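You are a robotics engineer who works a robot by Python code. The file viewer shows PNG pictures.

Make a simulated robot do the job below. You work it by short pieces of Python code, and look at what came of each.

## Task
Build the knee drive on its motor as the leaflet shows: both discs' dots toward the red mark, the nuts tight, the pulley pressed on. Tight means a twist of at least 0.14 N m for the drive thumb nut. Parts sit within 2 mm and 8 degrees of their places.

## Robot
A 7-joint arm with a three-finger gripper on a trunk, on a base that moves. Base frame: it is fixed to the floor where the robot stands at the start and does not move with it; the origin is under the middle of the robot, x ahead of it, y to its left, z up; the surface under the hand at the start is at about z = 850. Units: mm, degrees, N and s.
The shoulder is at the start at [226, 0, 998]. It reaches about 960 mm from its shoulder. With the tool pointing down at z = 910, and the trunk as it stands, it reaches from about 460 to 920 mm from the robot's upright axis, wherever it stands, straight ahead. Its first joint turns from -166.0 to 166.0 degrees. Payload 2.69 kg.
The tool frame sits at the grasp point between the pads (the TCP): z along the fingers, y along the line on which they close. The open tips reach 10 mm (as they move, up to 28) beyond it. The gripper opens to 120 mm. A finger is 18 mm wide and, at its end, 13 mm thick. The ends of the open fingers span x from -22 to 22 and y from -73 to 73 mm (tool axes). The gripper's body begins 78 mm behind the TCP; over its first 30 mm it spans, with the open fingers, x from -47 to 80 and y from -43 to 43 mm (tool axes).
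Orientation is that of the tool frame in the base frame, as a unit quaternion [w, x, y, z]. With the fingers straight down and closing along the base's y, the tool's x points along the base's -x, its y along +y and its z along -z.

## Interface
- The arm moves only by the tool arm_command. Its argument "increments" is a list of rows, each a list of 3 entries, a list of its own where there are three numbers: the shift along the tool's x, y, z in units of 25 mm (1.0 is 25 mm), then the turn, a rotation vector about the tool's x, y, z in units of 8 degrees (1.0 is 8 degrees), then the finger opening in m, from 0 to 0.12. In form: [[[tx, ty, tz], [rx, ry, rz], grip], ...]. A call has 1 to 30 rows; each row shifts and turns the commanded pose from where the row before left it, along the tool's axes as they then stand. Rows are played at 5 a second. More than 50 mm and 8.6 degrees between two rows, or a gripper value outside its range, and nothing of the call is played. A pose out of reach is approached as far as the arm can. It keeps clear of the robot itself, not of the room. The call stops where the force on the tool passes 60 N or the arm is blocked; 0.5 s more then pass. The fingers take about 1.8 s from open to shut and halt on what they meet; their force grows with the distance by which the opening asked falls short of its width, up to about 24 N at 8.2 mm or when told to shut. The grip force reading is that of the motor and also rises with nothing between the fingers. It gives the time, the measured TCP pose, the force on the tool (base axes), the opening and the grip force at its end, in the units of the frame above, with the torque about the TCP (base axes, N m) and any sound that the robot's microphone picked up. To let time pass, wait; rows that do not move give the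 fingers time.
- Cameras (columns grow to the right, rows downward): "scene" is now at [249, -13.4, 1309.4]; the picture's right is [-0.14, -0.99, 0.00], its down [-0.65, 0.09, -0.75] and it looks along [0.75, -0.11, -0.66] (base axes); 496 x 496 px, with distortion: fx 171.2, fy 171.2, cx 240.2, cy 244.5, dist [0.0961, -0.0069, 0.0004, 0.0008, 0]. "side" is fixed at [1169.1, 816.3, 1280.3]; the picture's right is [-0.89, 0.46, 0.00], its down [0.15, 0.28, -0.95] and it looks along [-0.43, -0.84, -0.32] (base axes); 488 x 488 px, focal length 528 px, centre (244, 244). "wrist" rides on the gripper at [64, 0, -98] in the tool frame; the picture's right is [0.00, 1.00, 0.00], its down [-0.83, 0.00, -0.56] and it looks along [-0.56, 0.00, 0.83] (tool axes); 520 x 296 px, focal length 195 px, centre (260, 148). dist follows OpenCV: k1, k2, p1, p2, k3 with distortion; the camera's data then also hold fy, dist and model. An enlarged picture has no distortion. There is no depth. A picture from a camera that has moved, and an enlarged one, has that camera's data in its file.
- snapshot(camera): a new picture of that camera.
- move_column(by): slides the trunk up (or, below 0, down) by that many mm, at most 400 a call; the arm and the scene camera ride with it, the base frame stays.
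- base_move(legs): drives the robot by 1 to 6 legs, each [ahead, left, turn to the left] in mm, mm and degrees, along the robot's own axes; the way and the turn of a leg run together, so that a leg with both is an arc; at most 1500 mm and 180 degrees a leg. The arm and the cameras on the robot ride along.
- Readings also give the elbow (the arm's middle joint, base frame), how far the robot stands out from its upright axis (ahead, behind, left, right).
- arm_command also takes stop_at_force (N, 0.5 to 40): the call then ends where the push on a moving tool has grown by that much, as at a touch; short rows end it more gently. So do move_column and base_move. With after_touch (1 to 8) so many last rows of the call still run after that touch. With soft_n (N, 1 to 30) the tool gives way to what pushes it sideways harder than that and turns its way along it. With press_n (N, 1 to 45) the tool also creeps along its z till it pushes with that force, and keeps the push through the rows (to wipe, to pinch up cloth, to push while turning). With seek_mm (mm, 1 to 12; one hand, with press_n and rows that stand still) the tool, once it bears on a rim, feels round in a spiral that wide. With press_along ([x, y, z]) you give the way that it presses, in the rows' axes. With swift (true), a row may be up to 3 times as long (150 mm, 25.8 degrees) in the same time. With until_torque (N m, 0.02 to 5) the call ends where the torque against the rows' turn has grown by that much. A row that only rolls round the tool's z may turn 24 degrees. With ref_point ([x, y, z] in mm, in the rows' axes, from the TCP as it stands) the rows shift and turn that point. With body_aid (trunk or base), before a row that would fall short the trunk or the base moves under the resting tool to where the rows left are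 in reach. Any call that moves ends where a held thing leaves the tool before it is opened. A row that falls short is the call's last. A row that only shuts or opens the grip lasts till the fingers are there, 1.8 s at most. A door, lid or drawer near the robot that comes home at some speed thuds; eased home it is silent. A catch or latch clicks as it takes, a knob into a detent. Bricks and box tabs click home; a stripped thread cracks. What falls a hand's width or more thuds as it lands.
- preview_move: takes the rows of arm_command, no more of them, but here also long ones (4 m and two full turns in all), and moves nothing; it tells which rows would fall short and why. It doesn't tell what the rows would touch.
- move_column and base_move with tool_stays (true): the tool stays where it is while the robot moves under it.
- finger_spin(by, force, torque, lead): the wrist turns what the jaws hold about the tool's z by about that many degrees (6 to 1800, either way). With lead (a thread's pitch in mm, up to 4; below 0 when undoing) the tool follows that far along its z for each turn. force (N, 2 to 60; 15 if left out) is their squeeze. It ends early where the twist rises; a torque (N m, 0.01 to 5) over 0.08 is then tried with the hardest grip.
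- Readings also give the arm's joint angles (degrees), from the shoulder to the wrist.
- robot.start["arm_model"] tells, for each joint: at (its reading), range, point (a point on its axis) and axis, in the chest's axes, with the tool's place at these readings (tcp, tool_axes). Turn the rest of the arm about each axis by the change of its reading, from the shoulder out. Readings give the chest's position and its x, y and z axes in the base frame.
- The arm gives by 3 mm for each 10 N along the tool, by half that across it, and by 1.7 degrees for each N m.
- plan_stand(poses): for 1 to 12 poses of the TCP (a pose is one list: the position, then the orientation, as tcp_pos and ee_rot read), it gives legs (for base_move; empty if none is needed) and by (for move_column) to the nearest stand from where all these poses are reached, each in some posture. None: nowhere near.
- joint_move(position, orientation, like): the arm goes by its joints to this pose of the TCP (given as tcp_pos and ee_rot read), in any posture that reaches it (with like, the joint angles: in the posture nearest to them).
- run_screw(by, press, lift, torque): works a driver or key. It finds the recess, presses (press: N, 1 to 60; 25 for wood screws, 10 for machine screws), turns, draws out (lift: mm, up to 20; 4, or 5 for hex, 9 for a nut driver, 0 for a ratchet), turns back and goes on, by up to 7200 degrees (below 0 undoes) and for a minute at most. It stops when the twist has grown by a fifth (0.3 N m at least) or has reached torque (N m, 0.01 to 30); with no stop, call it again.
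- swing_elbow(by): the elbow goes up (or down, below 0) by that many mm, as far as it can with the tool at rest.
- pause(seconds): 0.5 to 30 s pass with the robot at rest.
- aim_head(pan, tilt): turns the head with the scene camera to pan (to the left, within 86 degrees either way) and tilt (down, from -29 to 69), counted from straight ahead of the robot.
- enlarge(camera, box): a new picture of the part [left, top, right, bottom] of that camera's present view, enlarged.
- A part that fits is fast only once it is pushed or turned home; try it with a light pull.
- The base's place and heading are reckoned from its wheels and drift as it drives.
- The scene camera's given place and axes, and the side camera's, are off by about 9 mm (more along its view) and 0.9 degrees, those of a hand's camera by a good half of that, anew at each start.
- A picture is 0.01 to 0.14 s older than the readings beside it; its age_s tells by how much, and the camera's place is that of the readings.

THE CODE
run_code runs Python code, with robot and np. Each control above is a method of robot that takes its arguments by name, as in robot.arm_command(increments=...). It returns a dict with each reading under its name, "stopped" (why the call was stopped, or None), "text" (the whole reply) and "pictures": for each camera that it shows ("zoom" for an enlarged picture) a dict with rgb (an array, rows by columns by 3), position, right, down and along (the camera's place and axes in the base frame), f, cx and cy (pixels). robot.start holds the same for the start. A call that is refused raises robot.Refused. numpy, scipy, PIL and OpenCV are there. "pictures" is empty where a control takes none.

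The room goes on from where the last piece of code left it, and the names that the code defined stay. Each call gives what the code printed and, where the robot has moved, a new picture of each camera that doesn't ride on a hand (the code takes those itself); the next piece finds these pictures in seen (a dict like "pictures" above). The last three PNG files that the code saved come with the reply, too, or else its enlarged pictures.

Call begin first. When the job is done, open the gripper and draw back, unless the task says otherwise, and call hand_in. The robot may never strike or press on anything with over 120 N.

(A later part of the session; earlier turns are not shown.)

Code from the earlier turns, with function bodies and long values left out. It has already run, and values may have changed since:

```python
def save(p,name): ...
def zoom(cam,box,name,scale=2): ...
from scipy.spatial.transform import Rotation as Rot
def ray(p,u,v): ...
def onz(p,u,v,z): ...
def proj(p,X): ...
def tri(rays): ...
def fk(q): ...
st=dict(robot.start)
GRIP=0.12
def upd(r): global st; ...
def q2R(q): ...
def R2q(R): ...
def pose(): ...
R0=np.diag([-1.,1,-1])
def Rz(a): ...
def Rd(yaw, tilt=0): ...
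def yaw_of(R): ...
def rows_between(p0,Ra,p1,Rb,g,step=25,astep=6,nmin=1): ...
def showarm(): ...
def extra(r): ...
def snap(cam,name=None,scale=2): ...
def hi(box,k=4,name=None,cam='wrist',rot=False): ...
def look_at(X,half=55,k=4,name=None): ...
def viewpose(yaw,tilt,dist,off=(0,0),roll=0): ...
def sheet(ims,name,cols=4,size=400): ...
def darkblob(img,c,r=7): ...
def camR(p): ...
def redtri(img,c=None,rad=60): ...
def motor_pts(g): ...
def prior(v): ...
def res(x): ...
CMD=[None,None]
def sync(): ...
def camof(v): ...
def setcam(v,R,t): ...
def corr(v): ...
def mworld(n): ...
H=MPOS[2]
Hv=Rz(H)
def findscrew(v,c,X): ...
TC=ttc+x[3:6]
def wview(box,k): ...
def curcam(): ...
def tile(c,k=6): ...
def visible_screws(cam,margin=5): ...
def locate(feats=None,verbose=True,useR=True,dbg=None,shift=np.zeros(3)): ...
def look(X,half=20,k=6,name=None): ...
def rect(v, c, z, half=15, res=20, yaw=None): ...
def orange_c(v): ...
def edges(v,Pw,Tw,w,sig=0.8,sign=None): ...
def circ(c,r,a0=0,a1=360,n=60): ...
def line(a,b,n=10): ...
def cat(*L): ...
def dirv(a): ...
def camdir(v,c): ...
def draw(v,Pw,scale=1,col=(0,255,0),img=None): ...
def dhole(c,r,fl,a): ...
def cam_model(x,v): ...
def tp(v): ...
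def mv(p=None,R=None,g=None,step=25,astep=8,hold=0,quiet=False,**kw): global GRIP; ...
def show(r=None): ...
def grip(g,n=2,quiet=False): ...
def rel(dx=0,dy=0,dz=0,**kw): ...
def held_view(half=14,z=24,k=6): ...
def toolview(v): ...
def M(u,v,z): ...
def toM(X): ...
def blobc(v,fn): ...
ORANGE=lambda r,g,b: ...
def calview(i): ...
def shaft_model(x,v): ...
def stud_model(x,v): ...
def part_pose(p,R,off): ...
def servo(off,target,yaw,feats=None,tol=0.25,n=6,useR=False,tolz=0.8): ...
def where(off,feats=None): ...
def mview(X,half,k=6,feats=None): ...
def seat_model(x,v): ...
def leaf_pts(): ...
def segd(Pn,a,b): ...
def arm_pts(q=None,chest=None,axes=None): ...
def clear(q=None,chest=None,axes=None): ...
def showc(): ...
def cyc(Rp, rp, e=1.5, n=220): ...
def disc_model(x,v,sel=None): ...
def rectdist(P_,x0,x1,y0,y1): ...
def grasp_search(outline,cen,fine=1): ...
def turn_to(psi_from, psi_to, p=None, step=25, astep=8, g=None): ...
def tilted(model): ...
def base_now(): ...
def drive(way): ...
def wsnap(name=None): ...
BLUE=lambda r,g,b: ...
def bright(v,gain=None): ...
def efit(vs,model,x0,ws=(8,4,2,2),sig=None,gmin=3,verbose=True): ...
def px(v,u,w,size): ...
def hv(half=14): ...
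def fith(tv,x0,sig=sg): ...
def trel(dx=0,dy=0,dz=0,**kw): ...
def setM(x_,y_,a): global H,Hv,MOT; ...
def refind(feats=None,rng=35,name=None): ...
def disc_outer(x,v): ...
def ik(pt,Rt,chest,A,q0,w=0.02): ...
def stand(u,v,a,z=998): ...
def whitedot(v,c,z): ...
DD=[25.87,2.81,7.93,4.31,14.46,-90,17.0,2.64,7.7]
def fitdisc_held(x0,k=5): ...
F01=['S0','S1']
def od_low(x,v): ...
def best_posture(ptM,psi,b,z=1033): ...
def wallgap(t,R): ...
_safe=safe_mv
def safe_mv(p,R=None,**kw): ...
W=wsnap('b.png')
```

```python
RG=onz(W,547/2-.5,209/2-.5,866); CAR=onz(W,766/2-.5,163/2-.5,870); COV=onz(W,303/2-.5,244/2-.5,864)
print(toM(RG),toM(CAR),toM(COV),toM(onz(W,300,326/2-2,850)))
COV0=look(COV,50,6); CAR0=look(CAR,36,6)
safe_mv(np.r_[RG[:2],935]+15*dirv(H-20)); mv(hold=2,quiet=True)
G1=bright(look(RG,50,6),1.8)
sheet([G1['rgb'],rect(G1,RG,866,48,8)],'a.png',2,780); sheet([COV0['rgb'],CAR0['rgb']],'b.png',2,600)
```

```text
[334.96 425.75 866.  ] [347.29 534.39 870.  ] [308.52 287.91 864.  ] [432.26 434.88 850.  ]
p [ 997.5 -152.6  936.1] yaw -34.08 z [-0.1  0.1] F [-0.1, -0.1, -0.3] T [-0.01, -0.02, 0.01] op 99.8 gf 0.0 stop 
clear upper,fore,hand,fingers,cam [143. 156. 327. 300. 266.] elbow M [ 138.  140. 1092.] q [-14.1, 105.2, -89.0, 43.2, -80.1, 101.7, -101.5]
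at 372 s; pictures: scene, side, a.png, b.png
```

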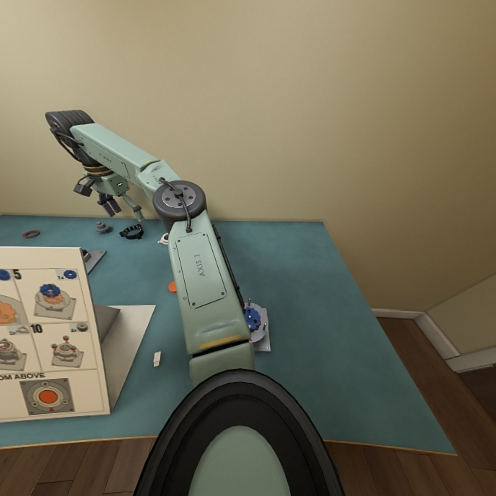

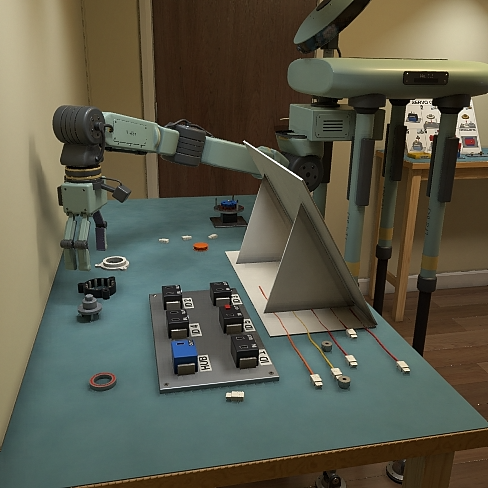

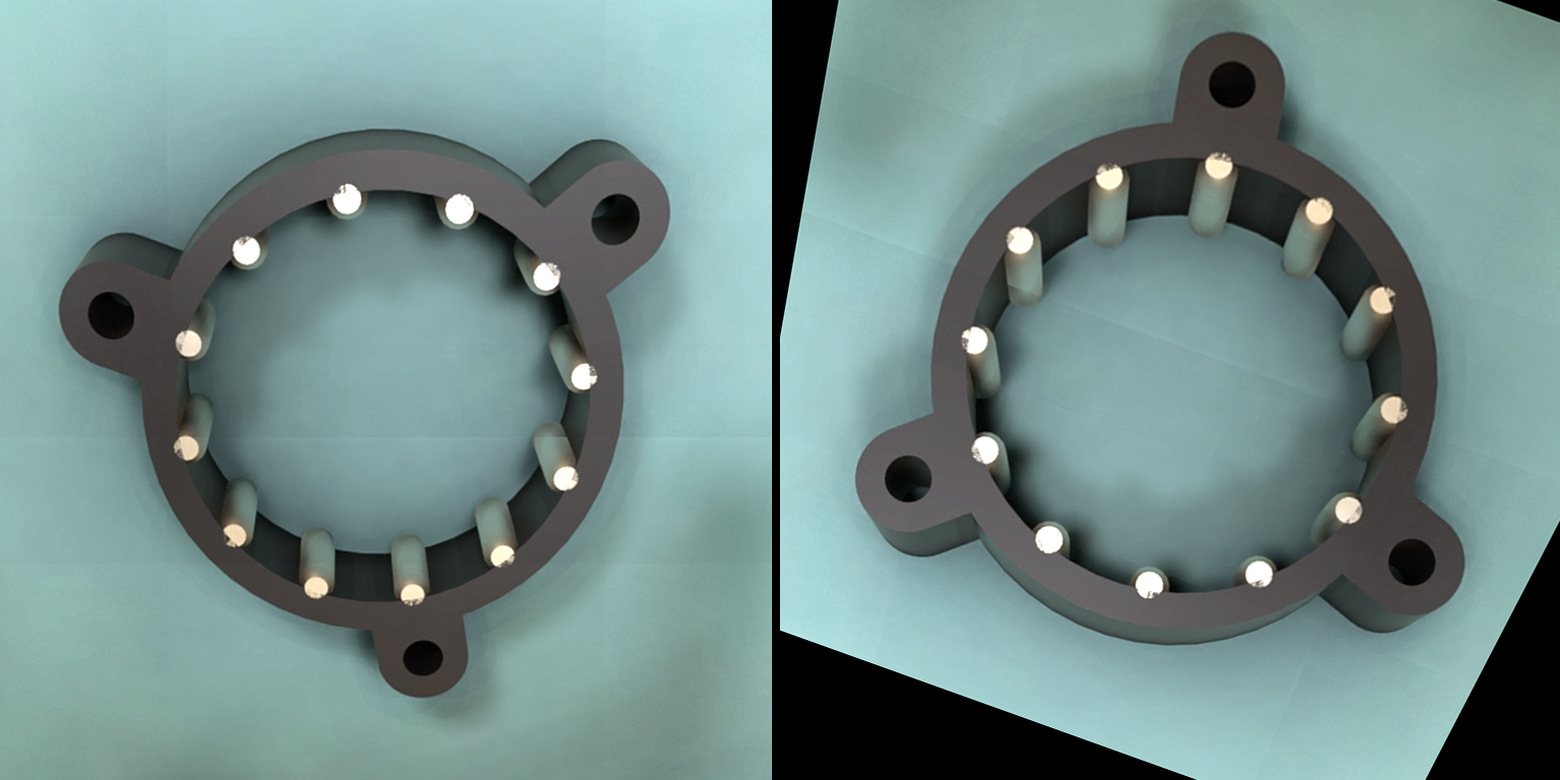

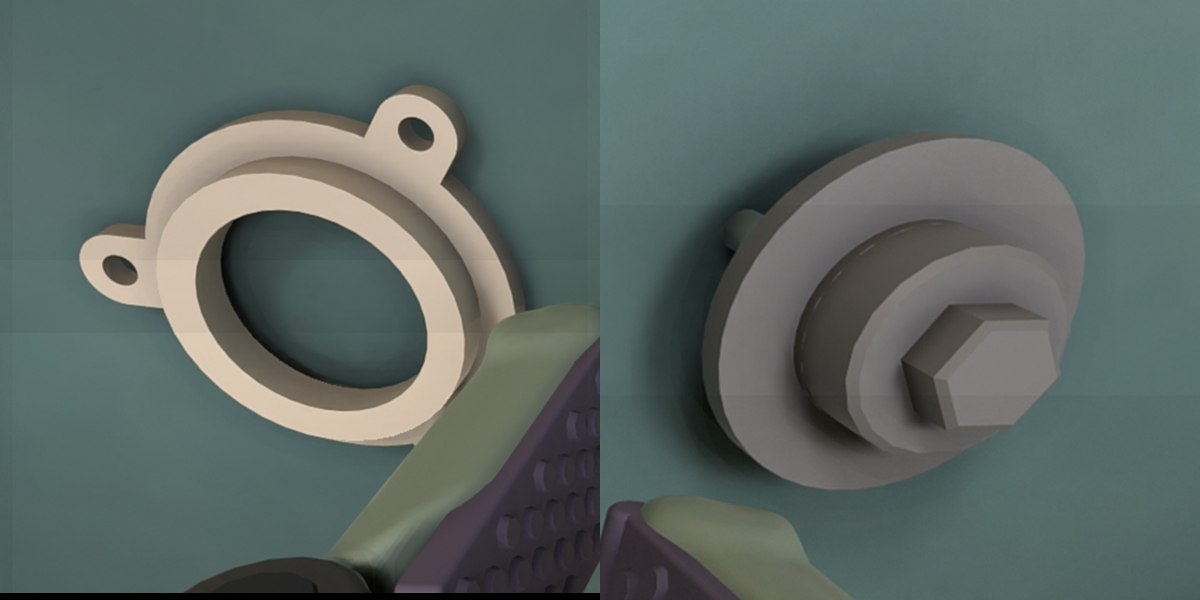

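```python
def ring_model(x,v):
    cx,cy,z,a,Ro,Re,re,rh,h,Rp=x; c=np.array([cx,cy,z]); L=[]; cd=camdir(v,c)
    for k in (0,120,240):
        e=c+Re*dirv(a+k)
        L+=[circ(c,Ro,a+k+16,a+k+104,25),circ(e,re,a+k-80,a+k+80,16),circ(e,rh,n=16)]
    for k in range(12): L.append(circ(c+Rp*dirv(a+30*k),1.6,a+30*k+90,a+30*k+270,6))
    for k in range(12):
        an=a+30*k+15
        if abs((an-cd0[0])%360-180)<50: L.append(circ(c-[0,0,h],Ro-4,an-6,an+6,4))
    return cat(*L)
c0=RG+Hv@np.array([(390-375)/8.125,(1170-1184)/8.125,0]); cd0=[camdir(G1,c0)]
xr=efit([G1],ring_model,[c0[0],c0[1],866,H-9.4,31,36,6.5,2.85,16,26],ws=(8,4,2,2),sig=[5,5,.01,5,1,1,1,1,2,1])
im0=draw(G1,ring_model(xr,G1)[0])
RD=list(xr[4:]); RS=[.1,.1,.05,.05,.2,.1]
psi=xr[3]-H-30; tgt=xr[:3]+5.9*dirv(xr[3]-120); tgt[2]=915
grip(0.088,1,True)
assert safe_mv(tgt,Rd(H+psi)); mv(hold=2,quiet=True)
G2=bright(look(xr[:3],47,5),1.8); cd0=[camdir(G2,c0)]
xr2=efit([G2],ring_model,xr,ws=(12,8,4,2,2),sig=[5,5,.01,5]+RS); p,R=tp(G2); print(R0@R.T@(xr2[:3]-p),xr2[3]-yaw_of(R))
sheet([im0,draw(G2,ring_model(xr2,G2)[0])],'a.png',2,780)
```

```text
fit [ 985.69 -146.69  866.    -23.59   31.16   36.26    6.51    2.85   17.88   26.14] med res 0.14 inl 0.99
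p [ 983.2 -150.4  916.9] yaw -53.90 z [0. 0.] F [-0.4, 0.0, 0.3] T [0.01, 0.0, -0.01] op 87.5 gf 0.1 stop 
clear upper,fore,hand,fingers,cam [161. 178. 312. 282. 260.] elbow M [ 147.  119. 1087.] q [-10.4, 104.3, -89.3, 52.0, -79.0, 99.4, -76.9]
fit [ 986.68 -146.46  866.    -23.65   31.14   36.23    6.5     2.83   17.57   26.14] med res 0.11 inl 0.99
[ -0.01   5.25 -51.2 ] 29.955192669996936
at 375 s; pictures: scene, side, a.png
```

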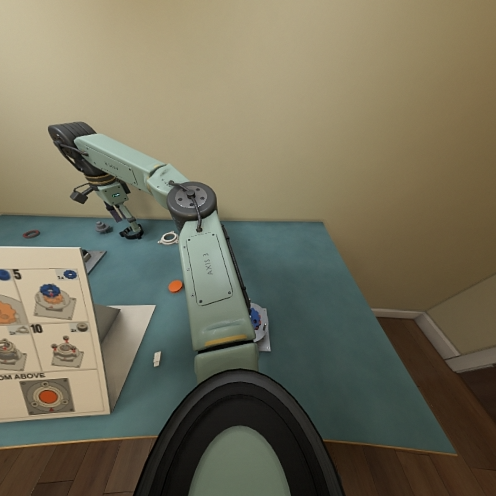

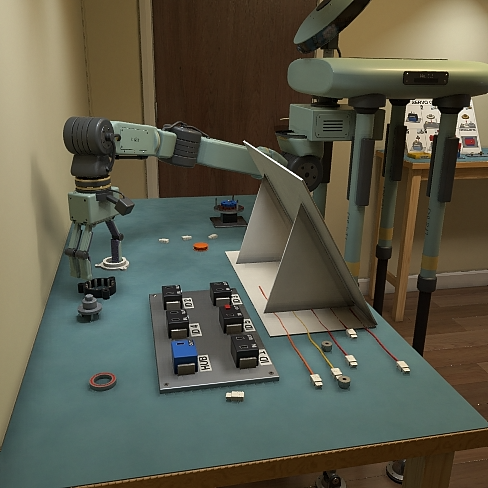

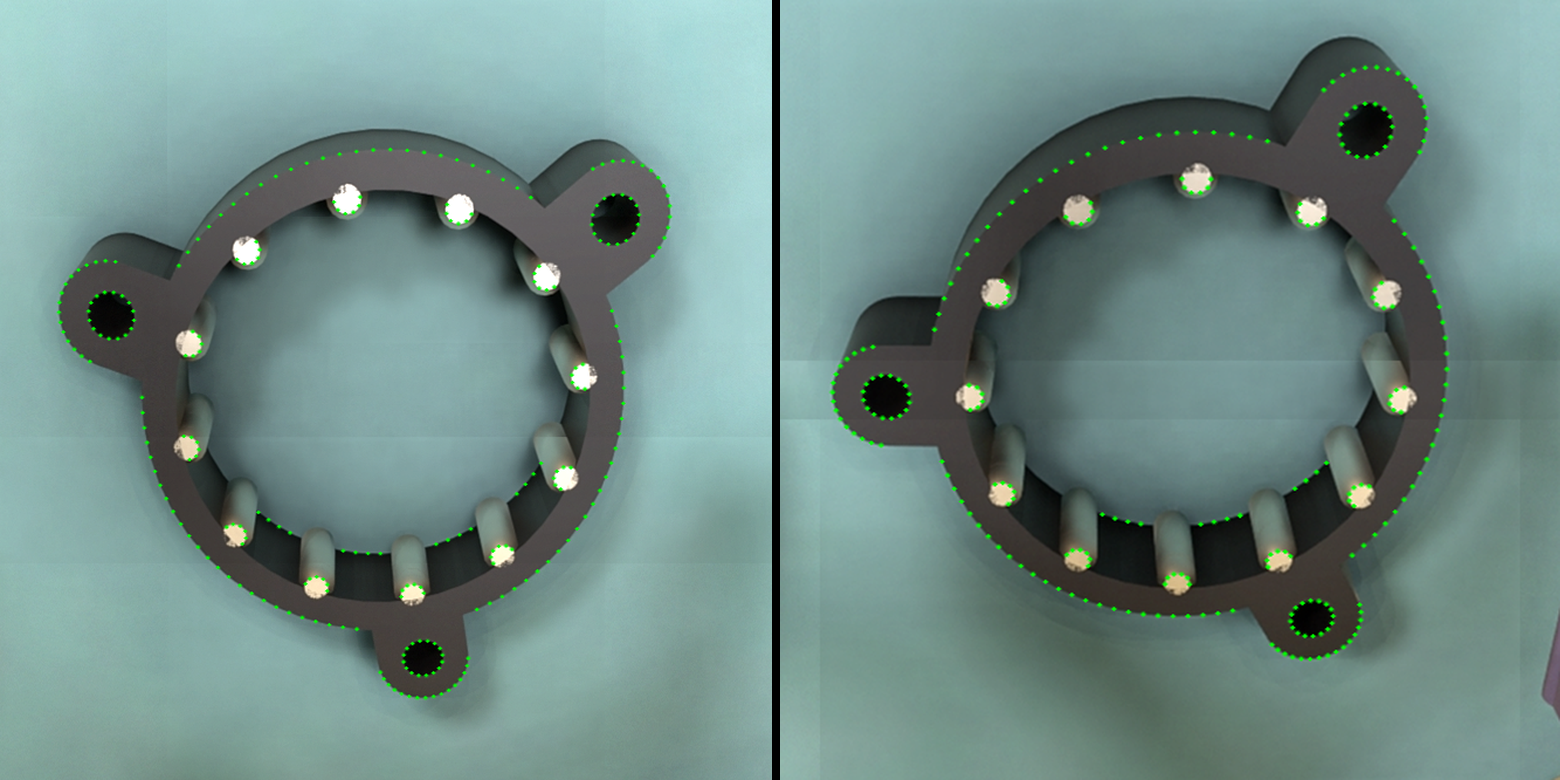

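```python
RD=[30.87,35.93,6.46,2.81,17.3,25.9]
mv(CMD[0]+R@R0@np.array([0,-.6,0])+[0,0,-25],step=10,hold=2,quiet=True); grip(0.080,2,True)
ims=[]
def fitring_held(x0,k=4):
    p,R=pose(); v=bright(look(p+R@R0@np.array(x0[:3]),46,k),1.8); tv=toolview(v); cd0[0]=180
    x=efit([tv],tilted(ring_model),list(x0[:4])+RD+list(x0[-2:]),ws=(14,8,4,2,2),sig=[5,5,5,5,.02,.001,.05,.05,.1,.02,3,3],verbose=False)
    ims.append(draw(tv,tilted(ring_model)(x,tv)[0]))
    print('  held ring',x[:4],'tilt',x[-2:]); return x
xh=fitring_held([0,5.9,-24,30,0,0])
trel(xh[0]+.3,xh[1]-5.9,0,quiet=True,hold=1)
r=rel(dz=-22,step=1,stop_at_force=3)
rel(dz=2.8,quiet=True,hold=1); grip(0.075,2,True); grip(0.067,3)
rel(dz=3,step=1,hold=2); xh=fitring_held([0,5.9,-9,30,0,0])
upd(robot.pause(seconds=3)); show(); xh=fitring_held(xh)
sheet(ims[-2:],'a.png',2,750)
```

```text
held ring [ -0.29   6.29 -24.43  29.97] tilt [ 0.17 -0.02]
p [ 982.5 -150.2  874. ] yaw -53.59 z [-0.1  0.1] F [-0.1, 0.5, 0.2] T [-0.03, -0.02, -0.02] op 79.6 gf 0.1 stop stopped in row 20: the force on the tool changed by as much as was asked; the commanded pose now lies on the r
p [ 981.  -149.6  877. ] yaw -53.64 z [ 0.2 -0.2] F [-0.14, -0.06, 0.08] T [-0.01, 0.0, 0.01] op 71.7 gf 13.8 stop 
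p [ 981.5 -150.   879.8] yaw -53.64 z [ 0.2 -0.2] F [0.33, -0.06, -0.62] T [-0.01, 0.01, 0.01] op 71.7 gf 13.5 stop 
  held ring [-0.    6.16 -9.5  29.98] tilt [-0.11  0.25]
p [ 981.6 -150.   879.7] yaw -53.64 z [ 0.2 -0.2] F [0.11, 0.08, -0.26] T [0.01, 0.0, 0.02] op 71.7 gf 14.5 stop 
  held ring [-0.    6.17 -9.51 29.98] tilt [-0.11  0.25]
at 389 s; pictures: scene, side, a.png
```

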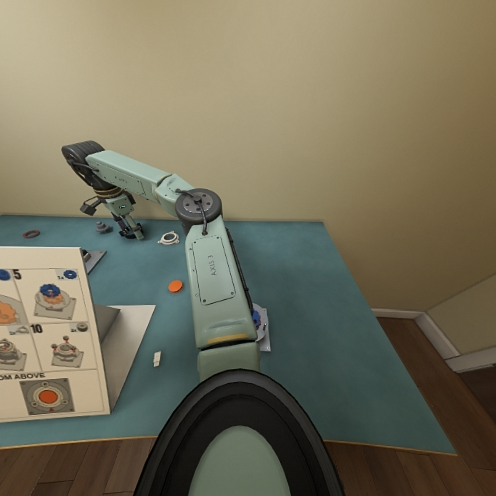

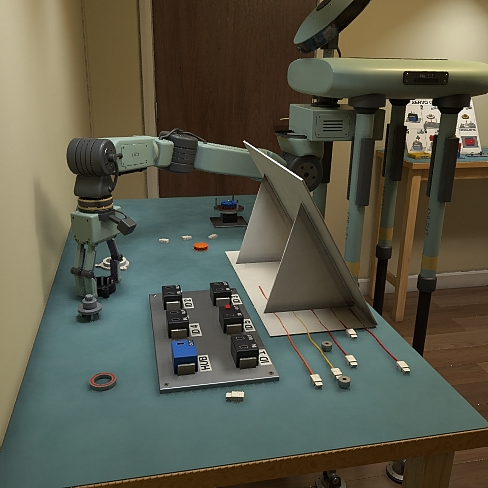

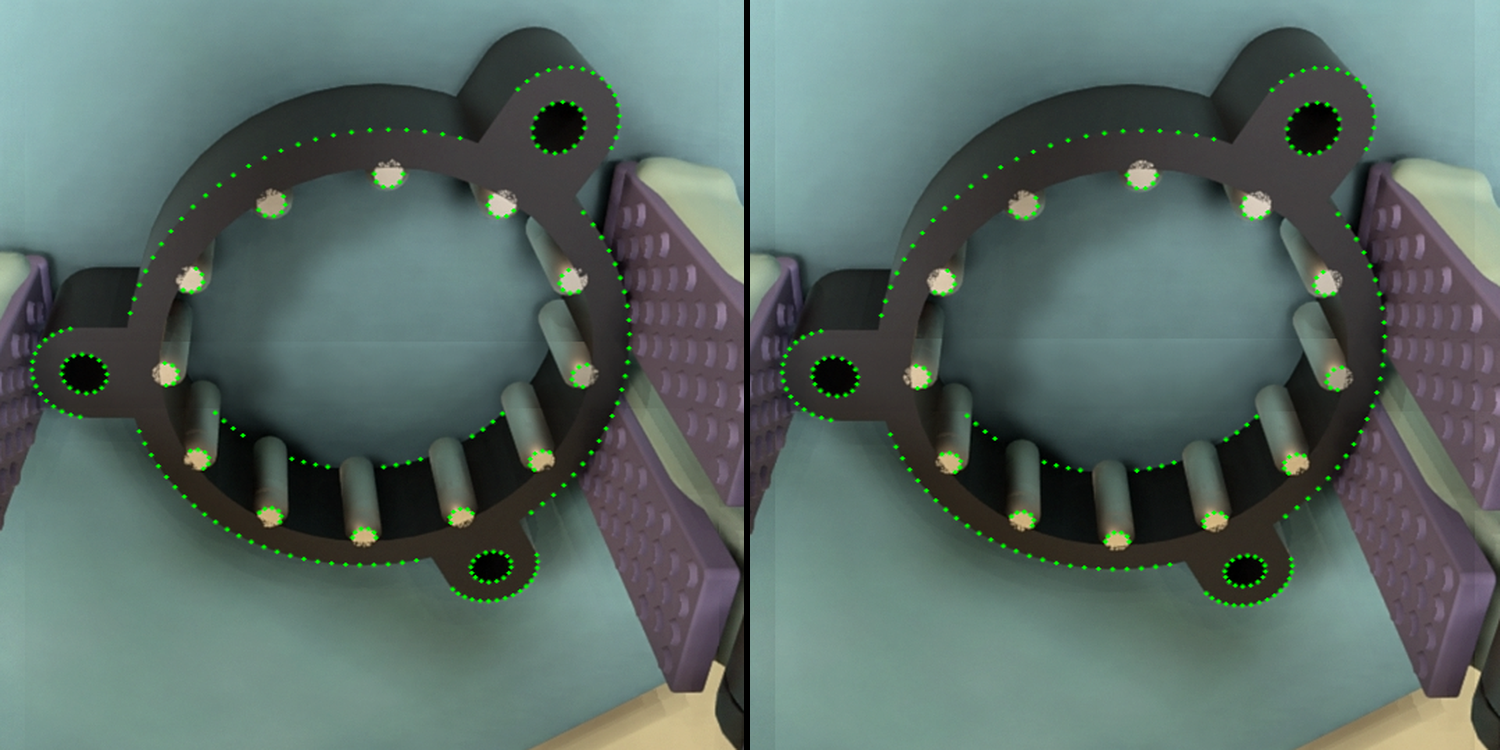

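```python
rel(dz=20,step=5,quiet=True)
assert safe_mv(CMD[0]+Hv@[-10,-5,85],step=12) and safe_mv(M(300,230,990),step=15) and safe_mv(M(170,50,990),Rd(H-30),step=15)
drive([(-585,-30,0)])
mv(M(-3,-5,975),Rd(H-30),step=10,hold=3); W=wsnap('b.png')
refind(['S0','S1'],25)
ims=[]; xh=fitring_held(xh)
off=np.array([xh[0],xh[1],xh[2]])+Rot.from_rotvec(np.radians([xh[-2],xh[-1],0])).apply([0,0,-17.3])
p,R=servo(off,M(0,0,926.5),H-xh[3],F01,tol=.3,n=6)
zoom('side',[205,170,255,220],'c.png',1.5); snap('wrist','a.png');
```

```text
p [ 969.8 -150.9  984.7] yaw -53.64 z [ 0.2 -0.2] F [0.1, -1.2, -0.6] T [0.02, -0.01, 0.0] op 71.7 gf 14.2 stop 
clear upper,fore,hand,fingers,cam [150. 163. 299. 287. 240.] elbow M [ 135.  123. 1120.] q [-11.5, 109.6, -87.1, 49.1, -76.8, 104.8, -77.7]
p [ 902.7 -324.7  989.5] yaw -53.64 z [ 0.2 -0.2] F [0.2, -0.3, -0.7] T [-0.03, -0.03, 0.02] op 71.7 gf 13.0 stop 
clear upper,fore,hand,fingers,cam [253. 270. 277. 281. 217.] elbow M [ 134.  -75. 1127.] q [22.4, 109.9, -77.2, 84.7, -70.8, 103.7, -73.6]
p [ 730.1 -467.8  988.7] yaw -44.41 z [ 0.1 -0.1] F [0.5, -0.1, -0.4] T [-0.03, -0.05, 0.0] op 71.7 gf 14.1 stop 
clear upper,fore,hand,fingers,cam [254. 262. 241. 247. 173.] elbow M [  13. -256. 1114.] q [59.1, 106.2, -61.9, 119.1, -61.4, 105.1, -81.8]
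base [-580.25  -33.04   -0.  ] tcp M [  4.03  -1.39 988.5 ] op 71.7 13.7 None
p [ 550.3 -479.6  975.1] yaw -43.94 z [ 0.1 -0.1] F [0.18, 0.23, -0.74] T [-0.01, -0.01, 0.01] op 71.7 gf 14.0 stop 
  coarse [ 0.36  0.12 -1.12 -1.2 ]
  motor [ 555.35 -475.7   -14.13] screw distance 83.99531080009527
  held ring [ 0.03  6.18 -9.59 29.97] tilt [-0.09  0.22]
  servo err (M axes) [  1.11  -0.54 -21.69] yaw err -0.19 tilt [-0.01 -0.17]
  servo err (M axes) [ 0.41  0.2  -0.38] yaw err -0.15 tilt [ 0.09 -0.13]
  servo err (M axes) [ 0.39  0.19 -0.43] yaw err -0.15 tilt [ 0.09 -0.13]
  servo err (M axes) [ 0.39  0.19 -0.43] yaw err -0.15 tilt [ 0.09 -0.13]
  servo err (M axes) [-0.64  0.14 -0.2 ] yaw err -0.14 tilt [ 0.06 -0.16]
  servo err (M axes) [0.34 0.12 0.03] yaw err -0.12 tilt [ 0.05 -0.19]
at 412 s; pictures: scene, side, b.png, c.png, a.png
```

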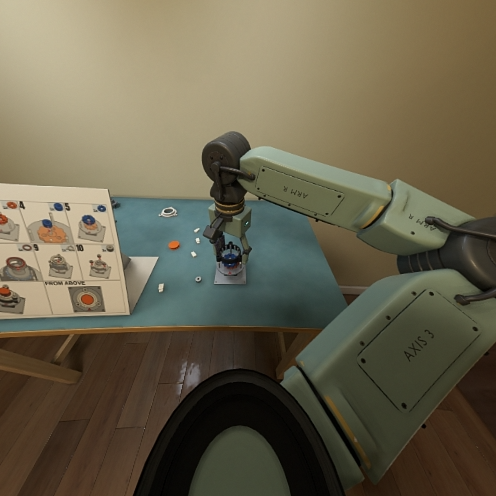

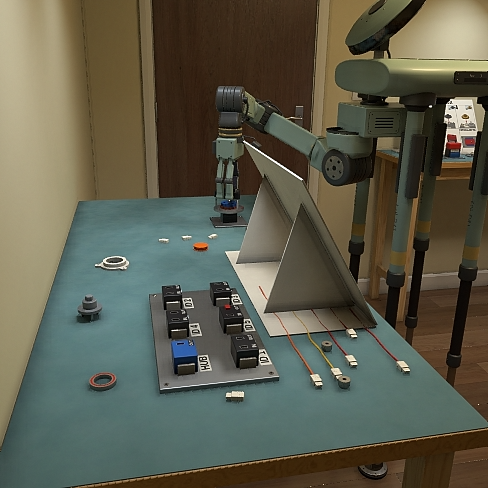

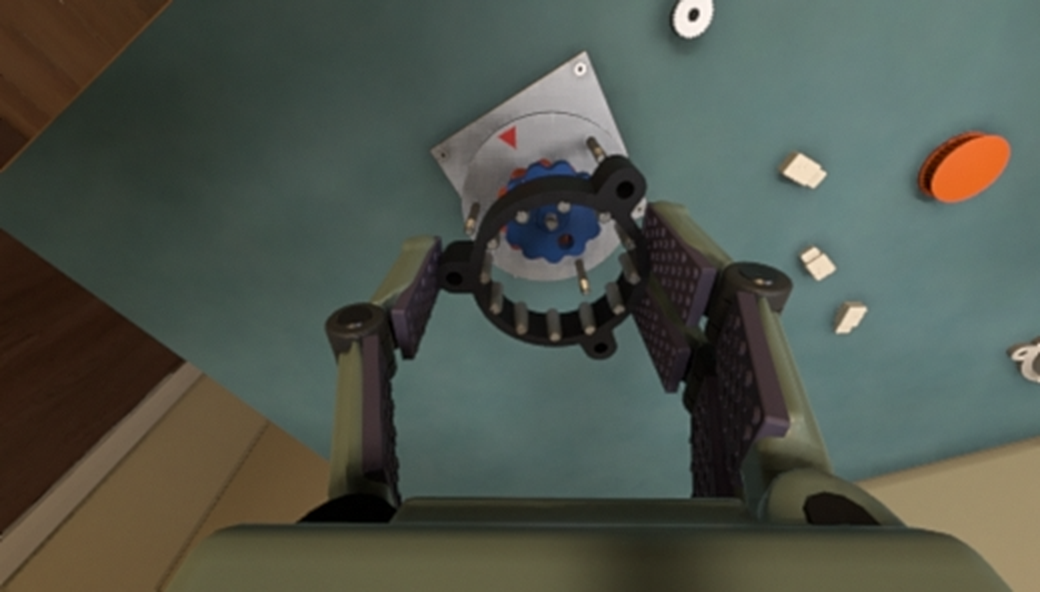

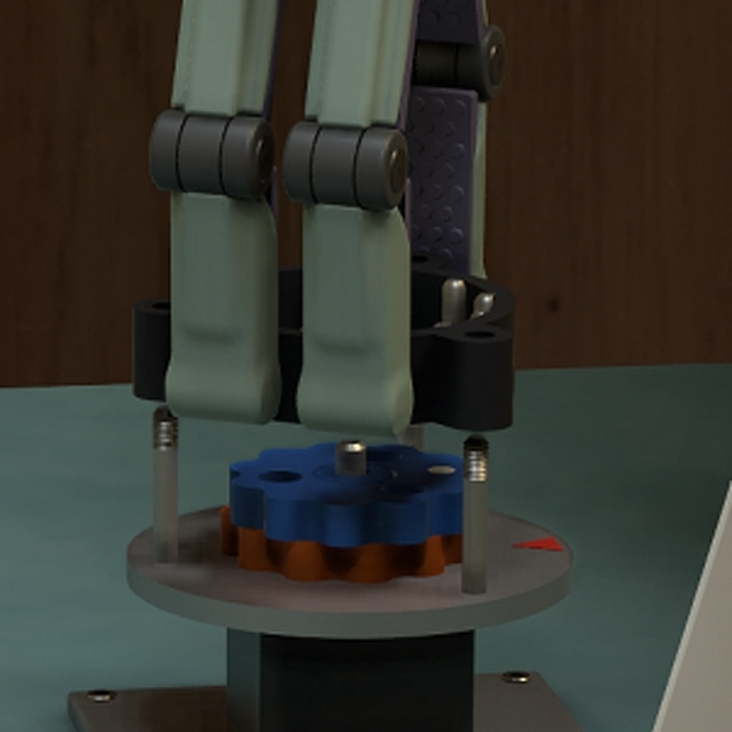

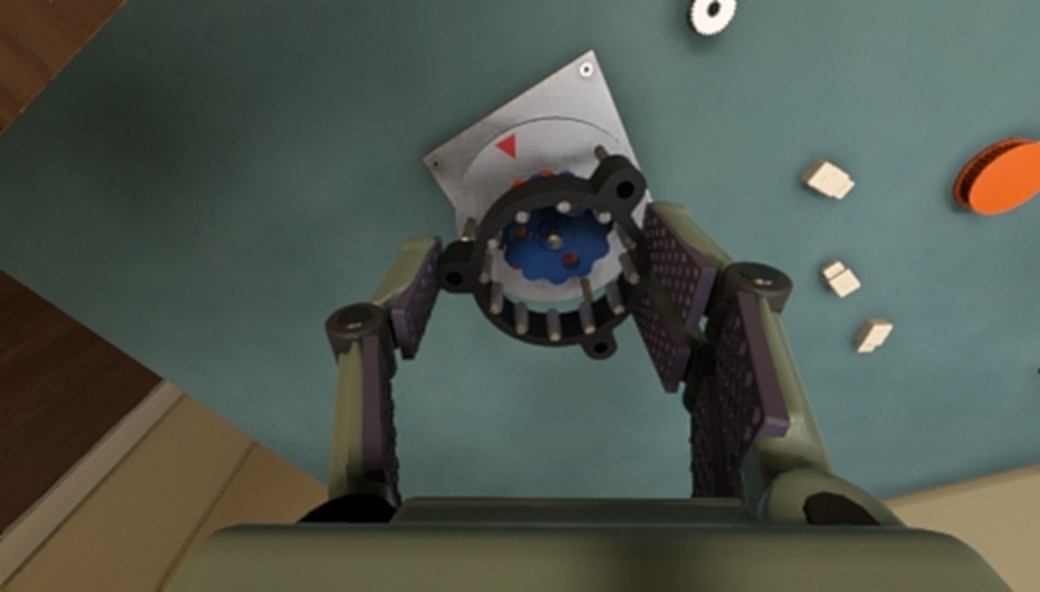

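```python
for dz in (-8,-7,-8,-13):
    r=rel(dz=dz,step=.7,stop_at_force=4,hold=2); X=where(off,F01)
    if r['stopped']: break
ims=[]; xh2=fitring_held(xh,5); sheet(ims,'a.png',1,900)
zoom('side',[205,180,255,230],'c.png',1.5);
```

```text
p [ 551.4 -480.2  944.2] yaw -43.94 z [ 0.1 -0.1] F [-0.17, -0.39, -0.57] T [-0.04, 0.02, -0.01] op 71.7 gf 14.0 stop 
  part at [ -0.13   0.03 918.26] yaw-H -29.84 tilt [ 0.14 -0.16]
p [ 552.2 -480.3  936.4] yaw -43.94 z [ 0.1 -0.1] F [0.02, 0.11, -0.53] T [-0.03, -0.02, 0.01] op 71.7 gf 13.6 stop 
  part at [ -0.24   0.08 910.53] yaw-H -29.87 tilt [ 0.02 -0.15]
p [ 551.4 -479.1  927.9] yaw -43.94 z [ 0.1 -0.1] F [0.04, -0.61, -0.35] T [0.02, 0.01, -0.01] op 71.7 gf 14.2 stop 
  part at [ -0.31   0.16 902.13] yaw-H -29.83 tilt [ 0.05 -0.21]
p [ 552.3 -479.3  919.9] yaw -43.94 z [ 0.1 -0. ] F [-0.2, -0.6, 1.2] T [0.01, -0.02, 0.02] op 71.7 gf 13.9 stop stopped in row 17: the force on the tool changed by as much as was asked; the commanded pose now lies on the r
  part at [  0.1    0.11 893.8 ] yaw-H -29.83 tilt [ 0.11 -0.09]
  held ring [ 0.04  6.15 -9.57 29.97] tilt [-0.06  0.26]
at 424 s; pictures: scene, side, a.png, c.png
```

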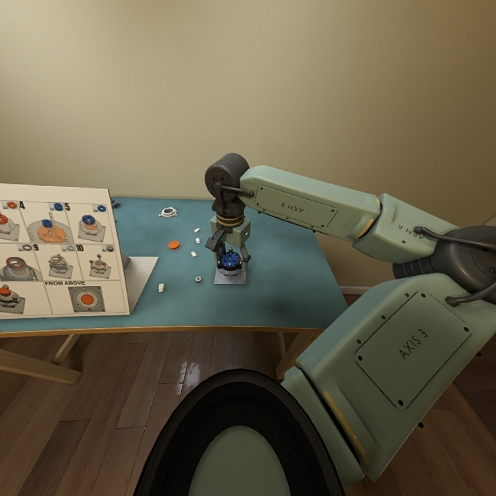

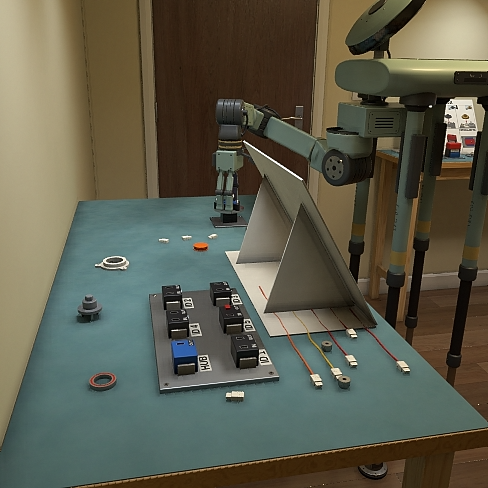

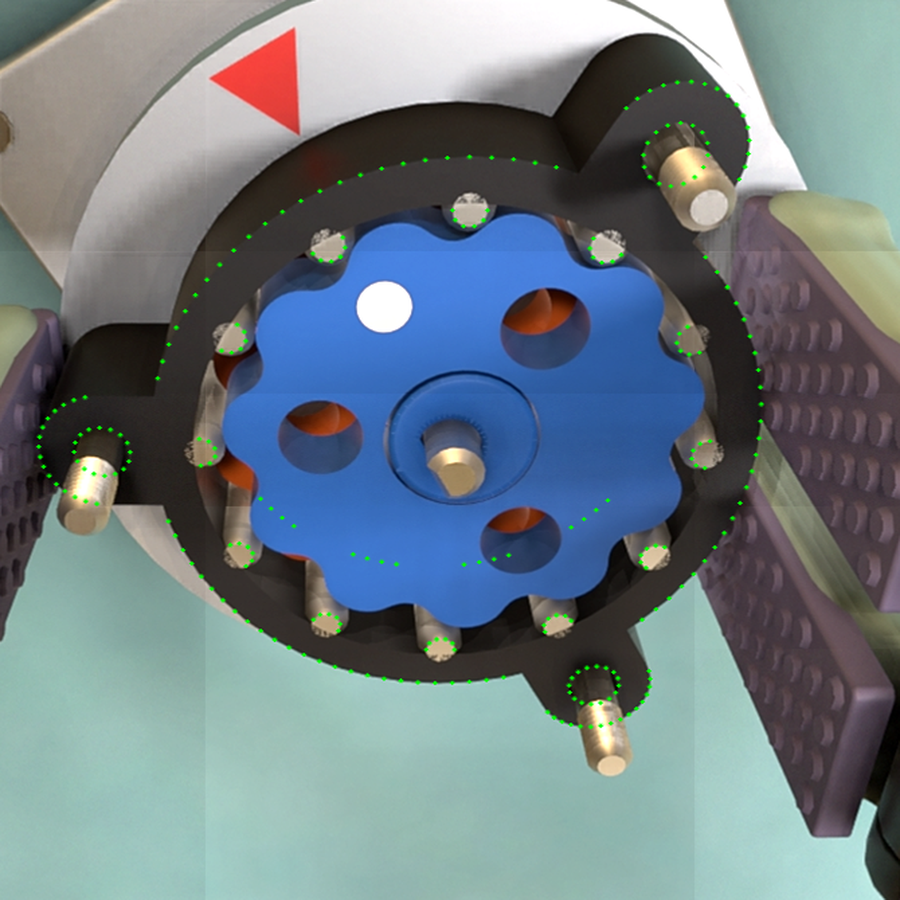

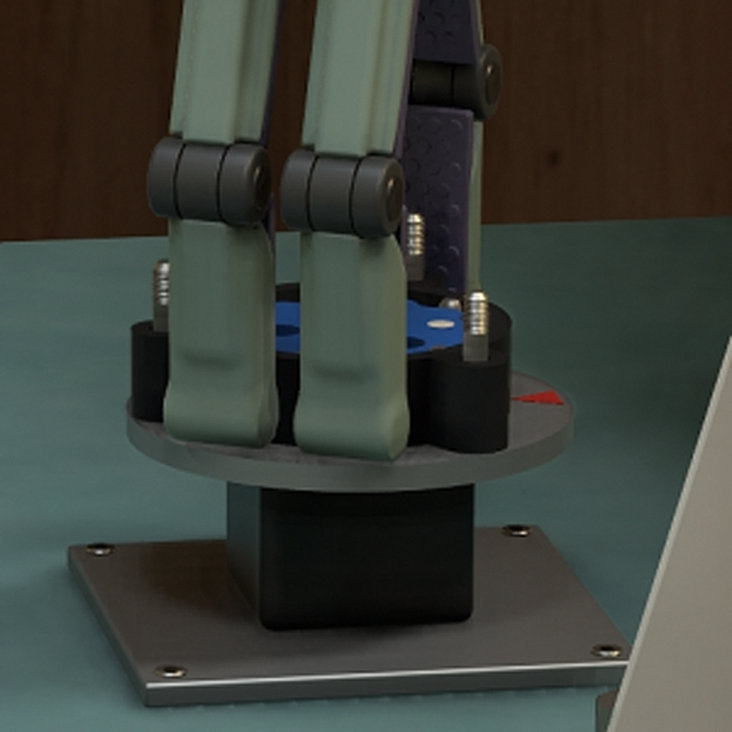

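```python
grip(0.080,2); rel(dz=15,step=3,quiet=True,stop_at_force=4); rel(dz=35,step=10,hold=2,quiet=True); grip(0.1,2,True)
mv(M(0,0,972),Rd(H),hold=3,quiet=True); Va=mview(M(0,0,905),46,5,F01)
Rt=Rd(H,22); mv(M(0,0,1085)-Rt@TC,Rt,hold=3); Vb=mview(M(0,0,905),46,6,['S0','S1','S2','S3'])
c=M(0,1.5,909.8)
xbd=efit([bright(Va),bright(Vb)],disc_model,[c[0],c[1],c[2],H+180]+DD,sig=[5,5,5,10,.1,.1,.1,.1,.1,.1,.1,.1,.1]); print(toM(xbd[:3]),(xbd[3]-H)%360)
cd0[0]=H+180; c=M(0,0,911.2)
xrs=efit([bright(Va),bright(Vb)],ring_model,[c[0],c[1],c[2],H]+RD,sig=[5,5,5,5]+RS); print(toM(xrs[:3]),xrs[3]-H)
sheet([Va['rgb'],rect(bright(Vb),M(0,0,0),902,34,12)],'a.png',2,800)
```

```text
p [ 552.3 -479.3  919.9] yaw -43.94 z [ 0.1 -0. ] F [0.06, 0.21, -0.05] T [0.0, 0.01, 0.01] op 79.4 gf 0.2 stop 
p [ 580.  -475.7  961.6] yaw -14.02 z [-20.9   5.1] F [0.21, -0.43, -0.06] T [-0.03, -0.01, -0.01] op 99.3 gf 0.0 stop 
fit [ 555.36 -474.27  910.11  165.46   25.88    2.79    7.98    4.32   14.47  -89.97   16.97    2.64    7.64] med res 0.14 inl 0.95
[ -0.34   1.4  910.11] 179.58810503668673
fit [ 555.54 -475.6   910.93  -14.04   30.87   35.91    6.46    2.87   17.44   25.94] med res 0.16 inl 0.95
[  0.17   0.15 910.93] 0.0948186721916855
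at 432 s; pictures: scene, side, a.png
```

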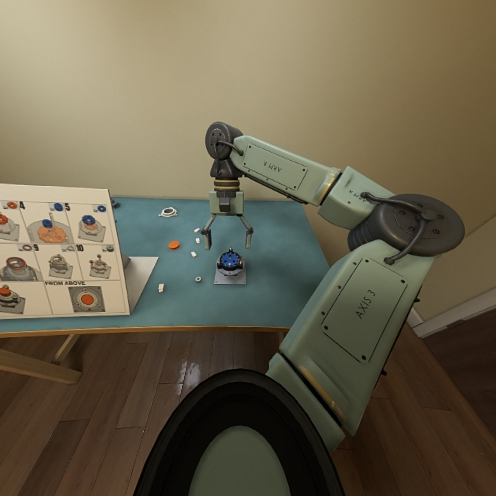

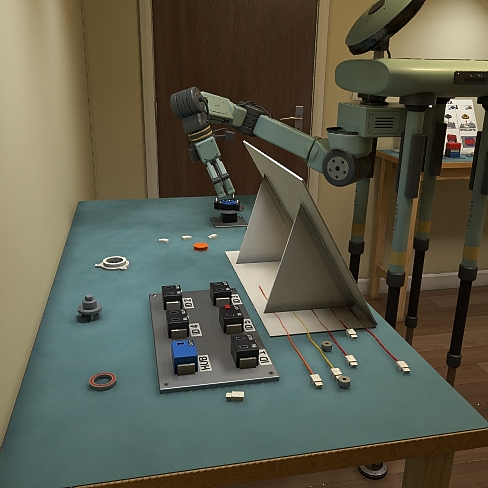

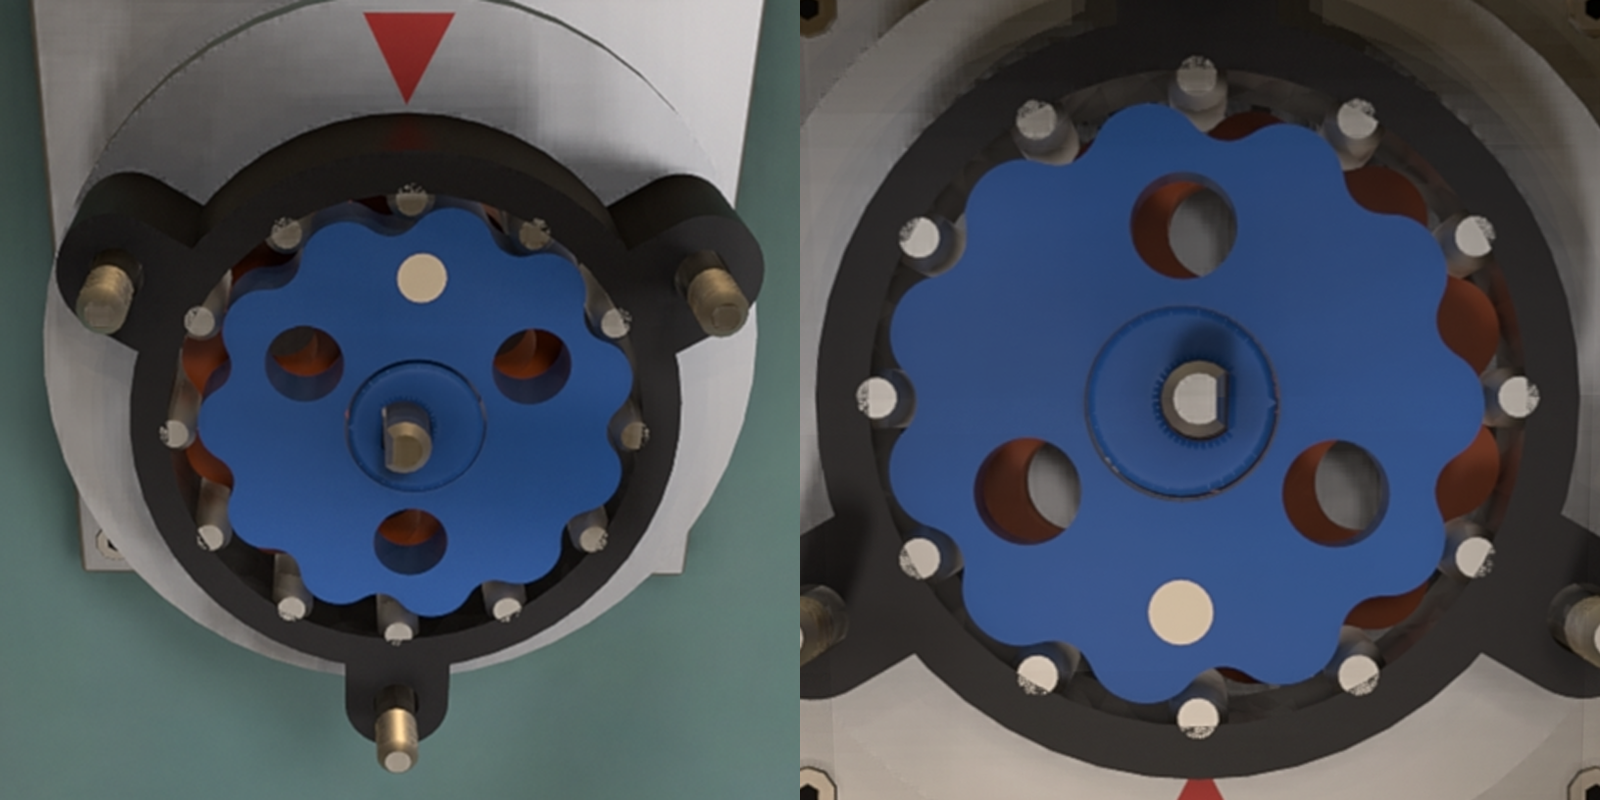

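```python
for b in [(-385,40,0),(-385,70,0),(-385,100,0),(-370,40,0),(-370,70,0)]:
    print(b,[[(int(c),int(q[3])) for c,q,e in best_posture((347,534,z),-30,b,998)[:1]] for z in (895,960)])
mv(M(60,20,1000),Rd(H-30),g=0.06,hold=1)
drive([(-450,60,0)]); showc()
W=wsnap('a.png'); SC=snap('scene')
```

```text
(-385, 40, 0) [[(66, 22)], []]
(-385, 70, 0) [[(85, 40)], [(57, 28)]]
(-385, 100, 0) [[(84, 50)], [(67, 42)]]
(-370, 40, 0) [[(94, 33)], [(41, 11)]]
(-370, 70, 0) [[(100, 46)], [(79, 37)]]
p [ 617.9 -471.3  999.6] yaw -44.05 z [0. 0.] F [0.0, -0.3, 0.6] T [0.04, -0.01, 0.0] op 59.5 gf 0.0 stop 
base [-451.09   60.19   -0.07] tcp M [191.79 107.17 999.4 ] op 59.5 0.2 None
clear upper,fore,hand,fingers,cam [240. 244. 216. 220. 139.] elbow M [ -10. -183. 1164.] q [54.3, 115.5, -70.9, 107.7, -59.6, 98.6, -90.0]
at 435 s; pictures: scene, side, a.png
```

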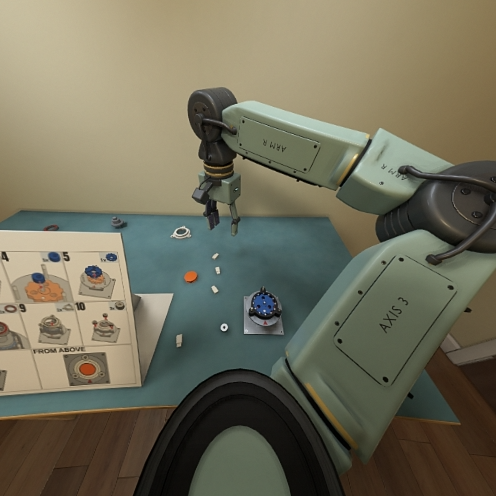

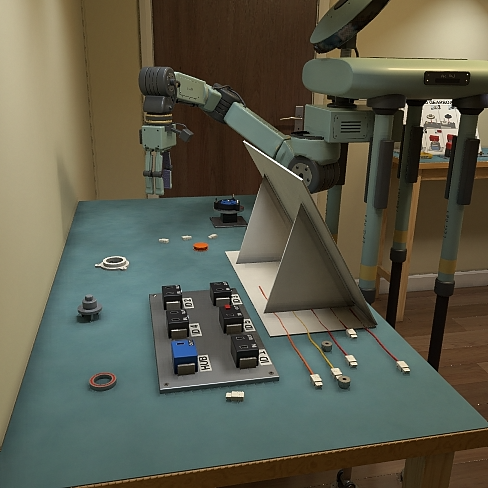

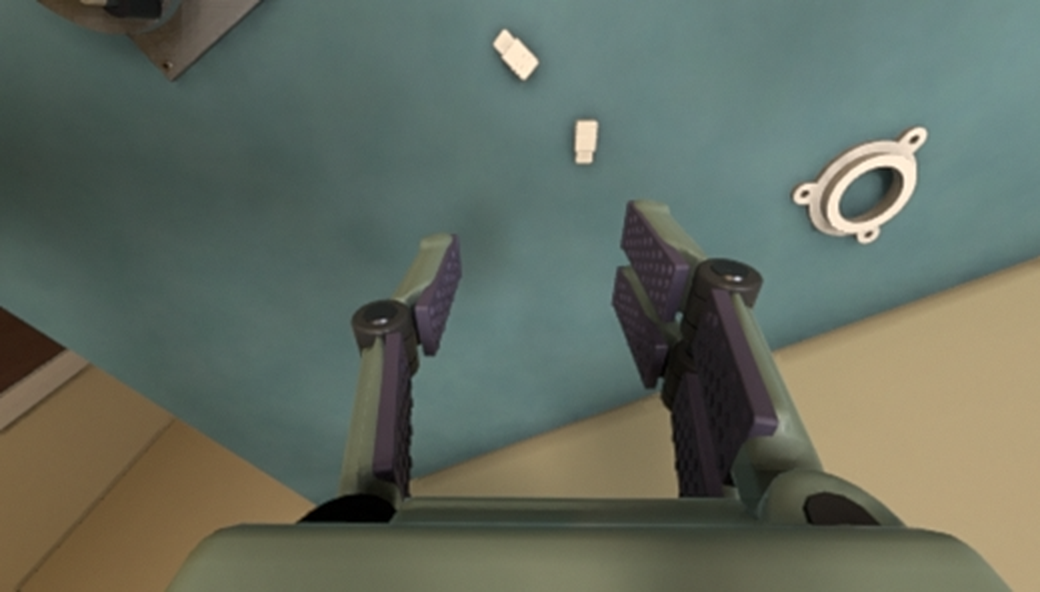

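```python
r=upd(robot.move_column(by=30)); sync(); print(r['chest position'],r['stopped'])
mv(M(190,110,1000),quiet=True)
drive([(-372,75,0)]); showc()
r=upd(robot.swing_elbow(by=-70)); print(r['stopped']); sync(); showc()
LIM=(80,75,85,45,50)
safe_mv(M(310,280,960),Rd(H+20),lim=LIM) and safe_mv(M(320,440,915),Rd(H+45),lim=LIM,seg=40)
mv(hold=2,quiet=True); W=wsnap('b.png'); print(st['chest position'])
```

```text
[256.0, -340.3, 1026.9] None
base [-372.02   73.81   -0.47] tcp M [ 265.66  126.29 1000.7 ] op 59.5 0.0 None
clear upper,fore,hand,fingers,cam [198. 290. 267. 270. 188.] elbow M [  67. -173. 1181.] q [54.6, 113.7, -73.0, 111.0, -61.6, 96.1, -88.6]
None
clear upper,fore,hand,fingers,cam [197. 292. 269. 272. 190.] elbow M [ 102. -174. 1116.] q [50.1, 101.8, -65.8, 111.2, -69.3, 107.3, -83.3]
p [ 924.7 -279.2  957.2] yaw 5.96 z [-0.4 -0.4] F [0.3, 0.1, -0.1] T [0.01, 0.03, 0.0] op 59.5 gf 0.0 stop 
clear upper,fore,hand,fingers,cam [198. 270. 287. 269. 220.] elbow M [ 181.  -48. 1116.] q [25.7, 103.3, -77.1, 96.7, -74.8, 101.4, -126.0]
p [ 973.4 -126.6  913.4] yaw 30.96 z [-0.1 -0.1] F [-0.7, 0.6, 0.2] T [-0.01, 0.01, 0.0] op 59.5 gf 0.1 stop 
clear upper,fore,hand,fingers,cam [159. 230. 296. 266. 249.] elbow M [ 206.  101. 1093.] q [1.0, 100.1, -83.9, 77.0, -81.5, 98.3, -147.9]
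[332.5, -344.8, 1025.8]
at 448 s; pictures: scene, side, b.png
```

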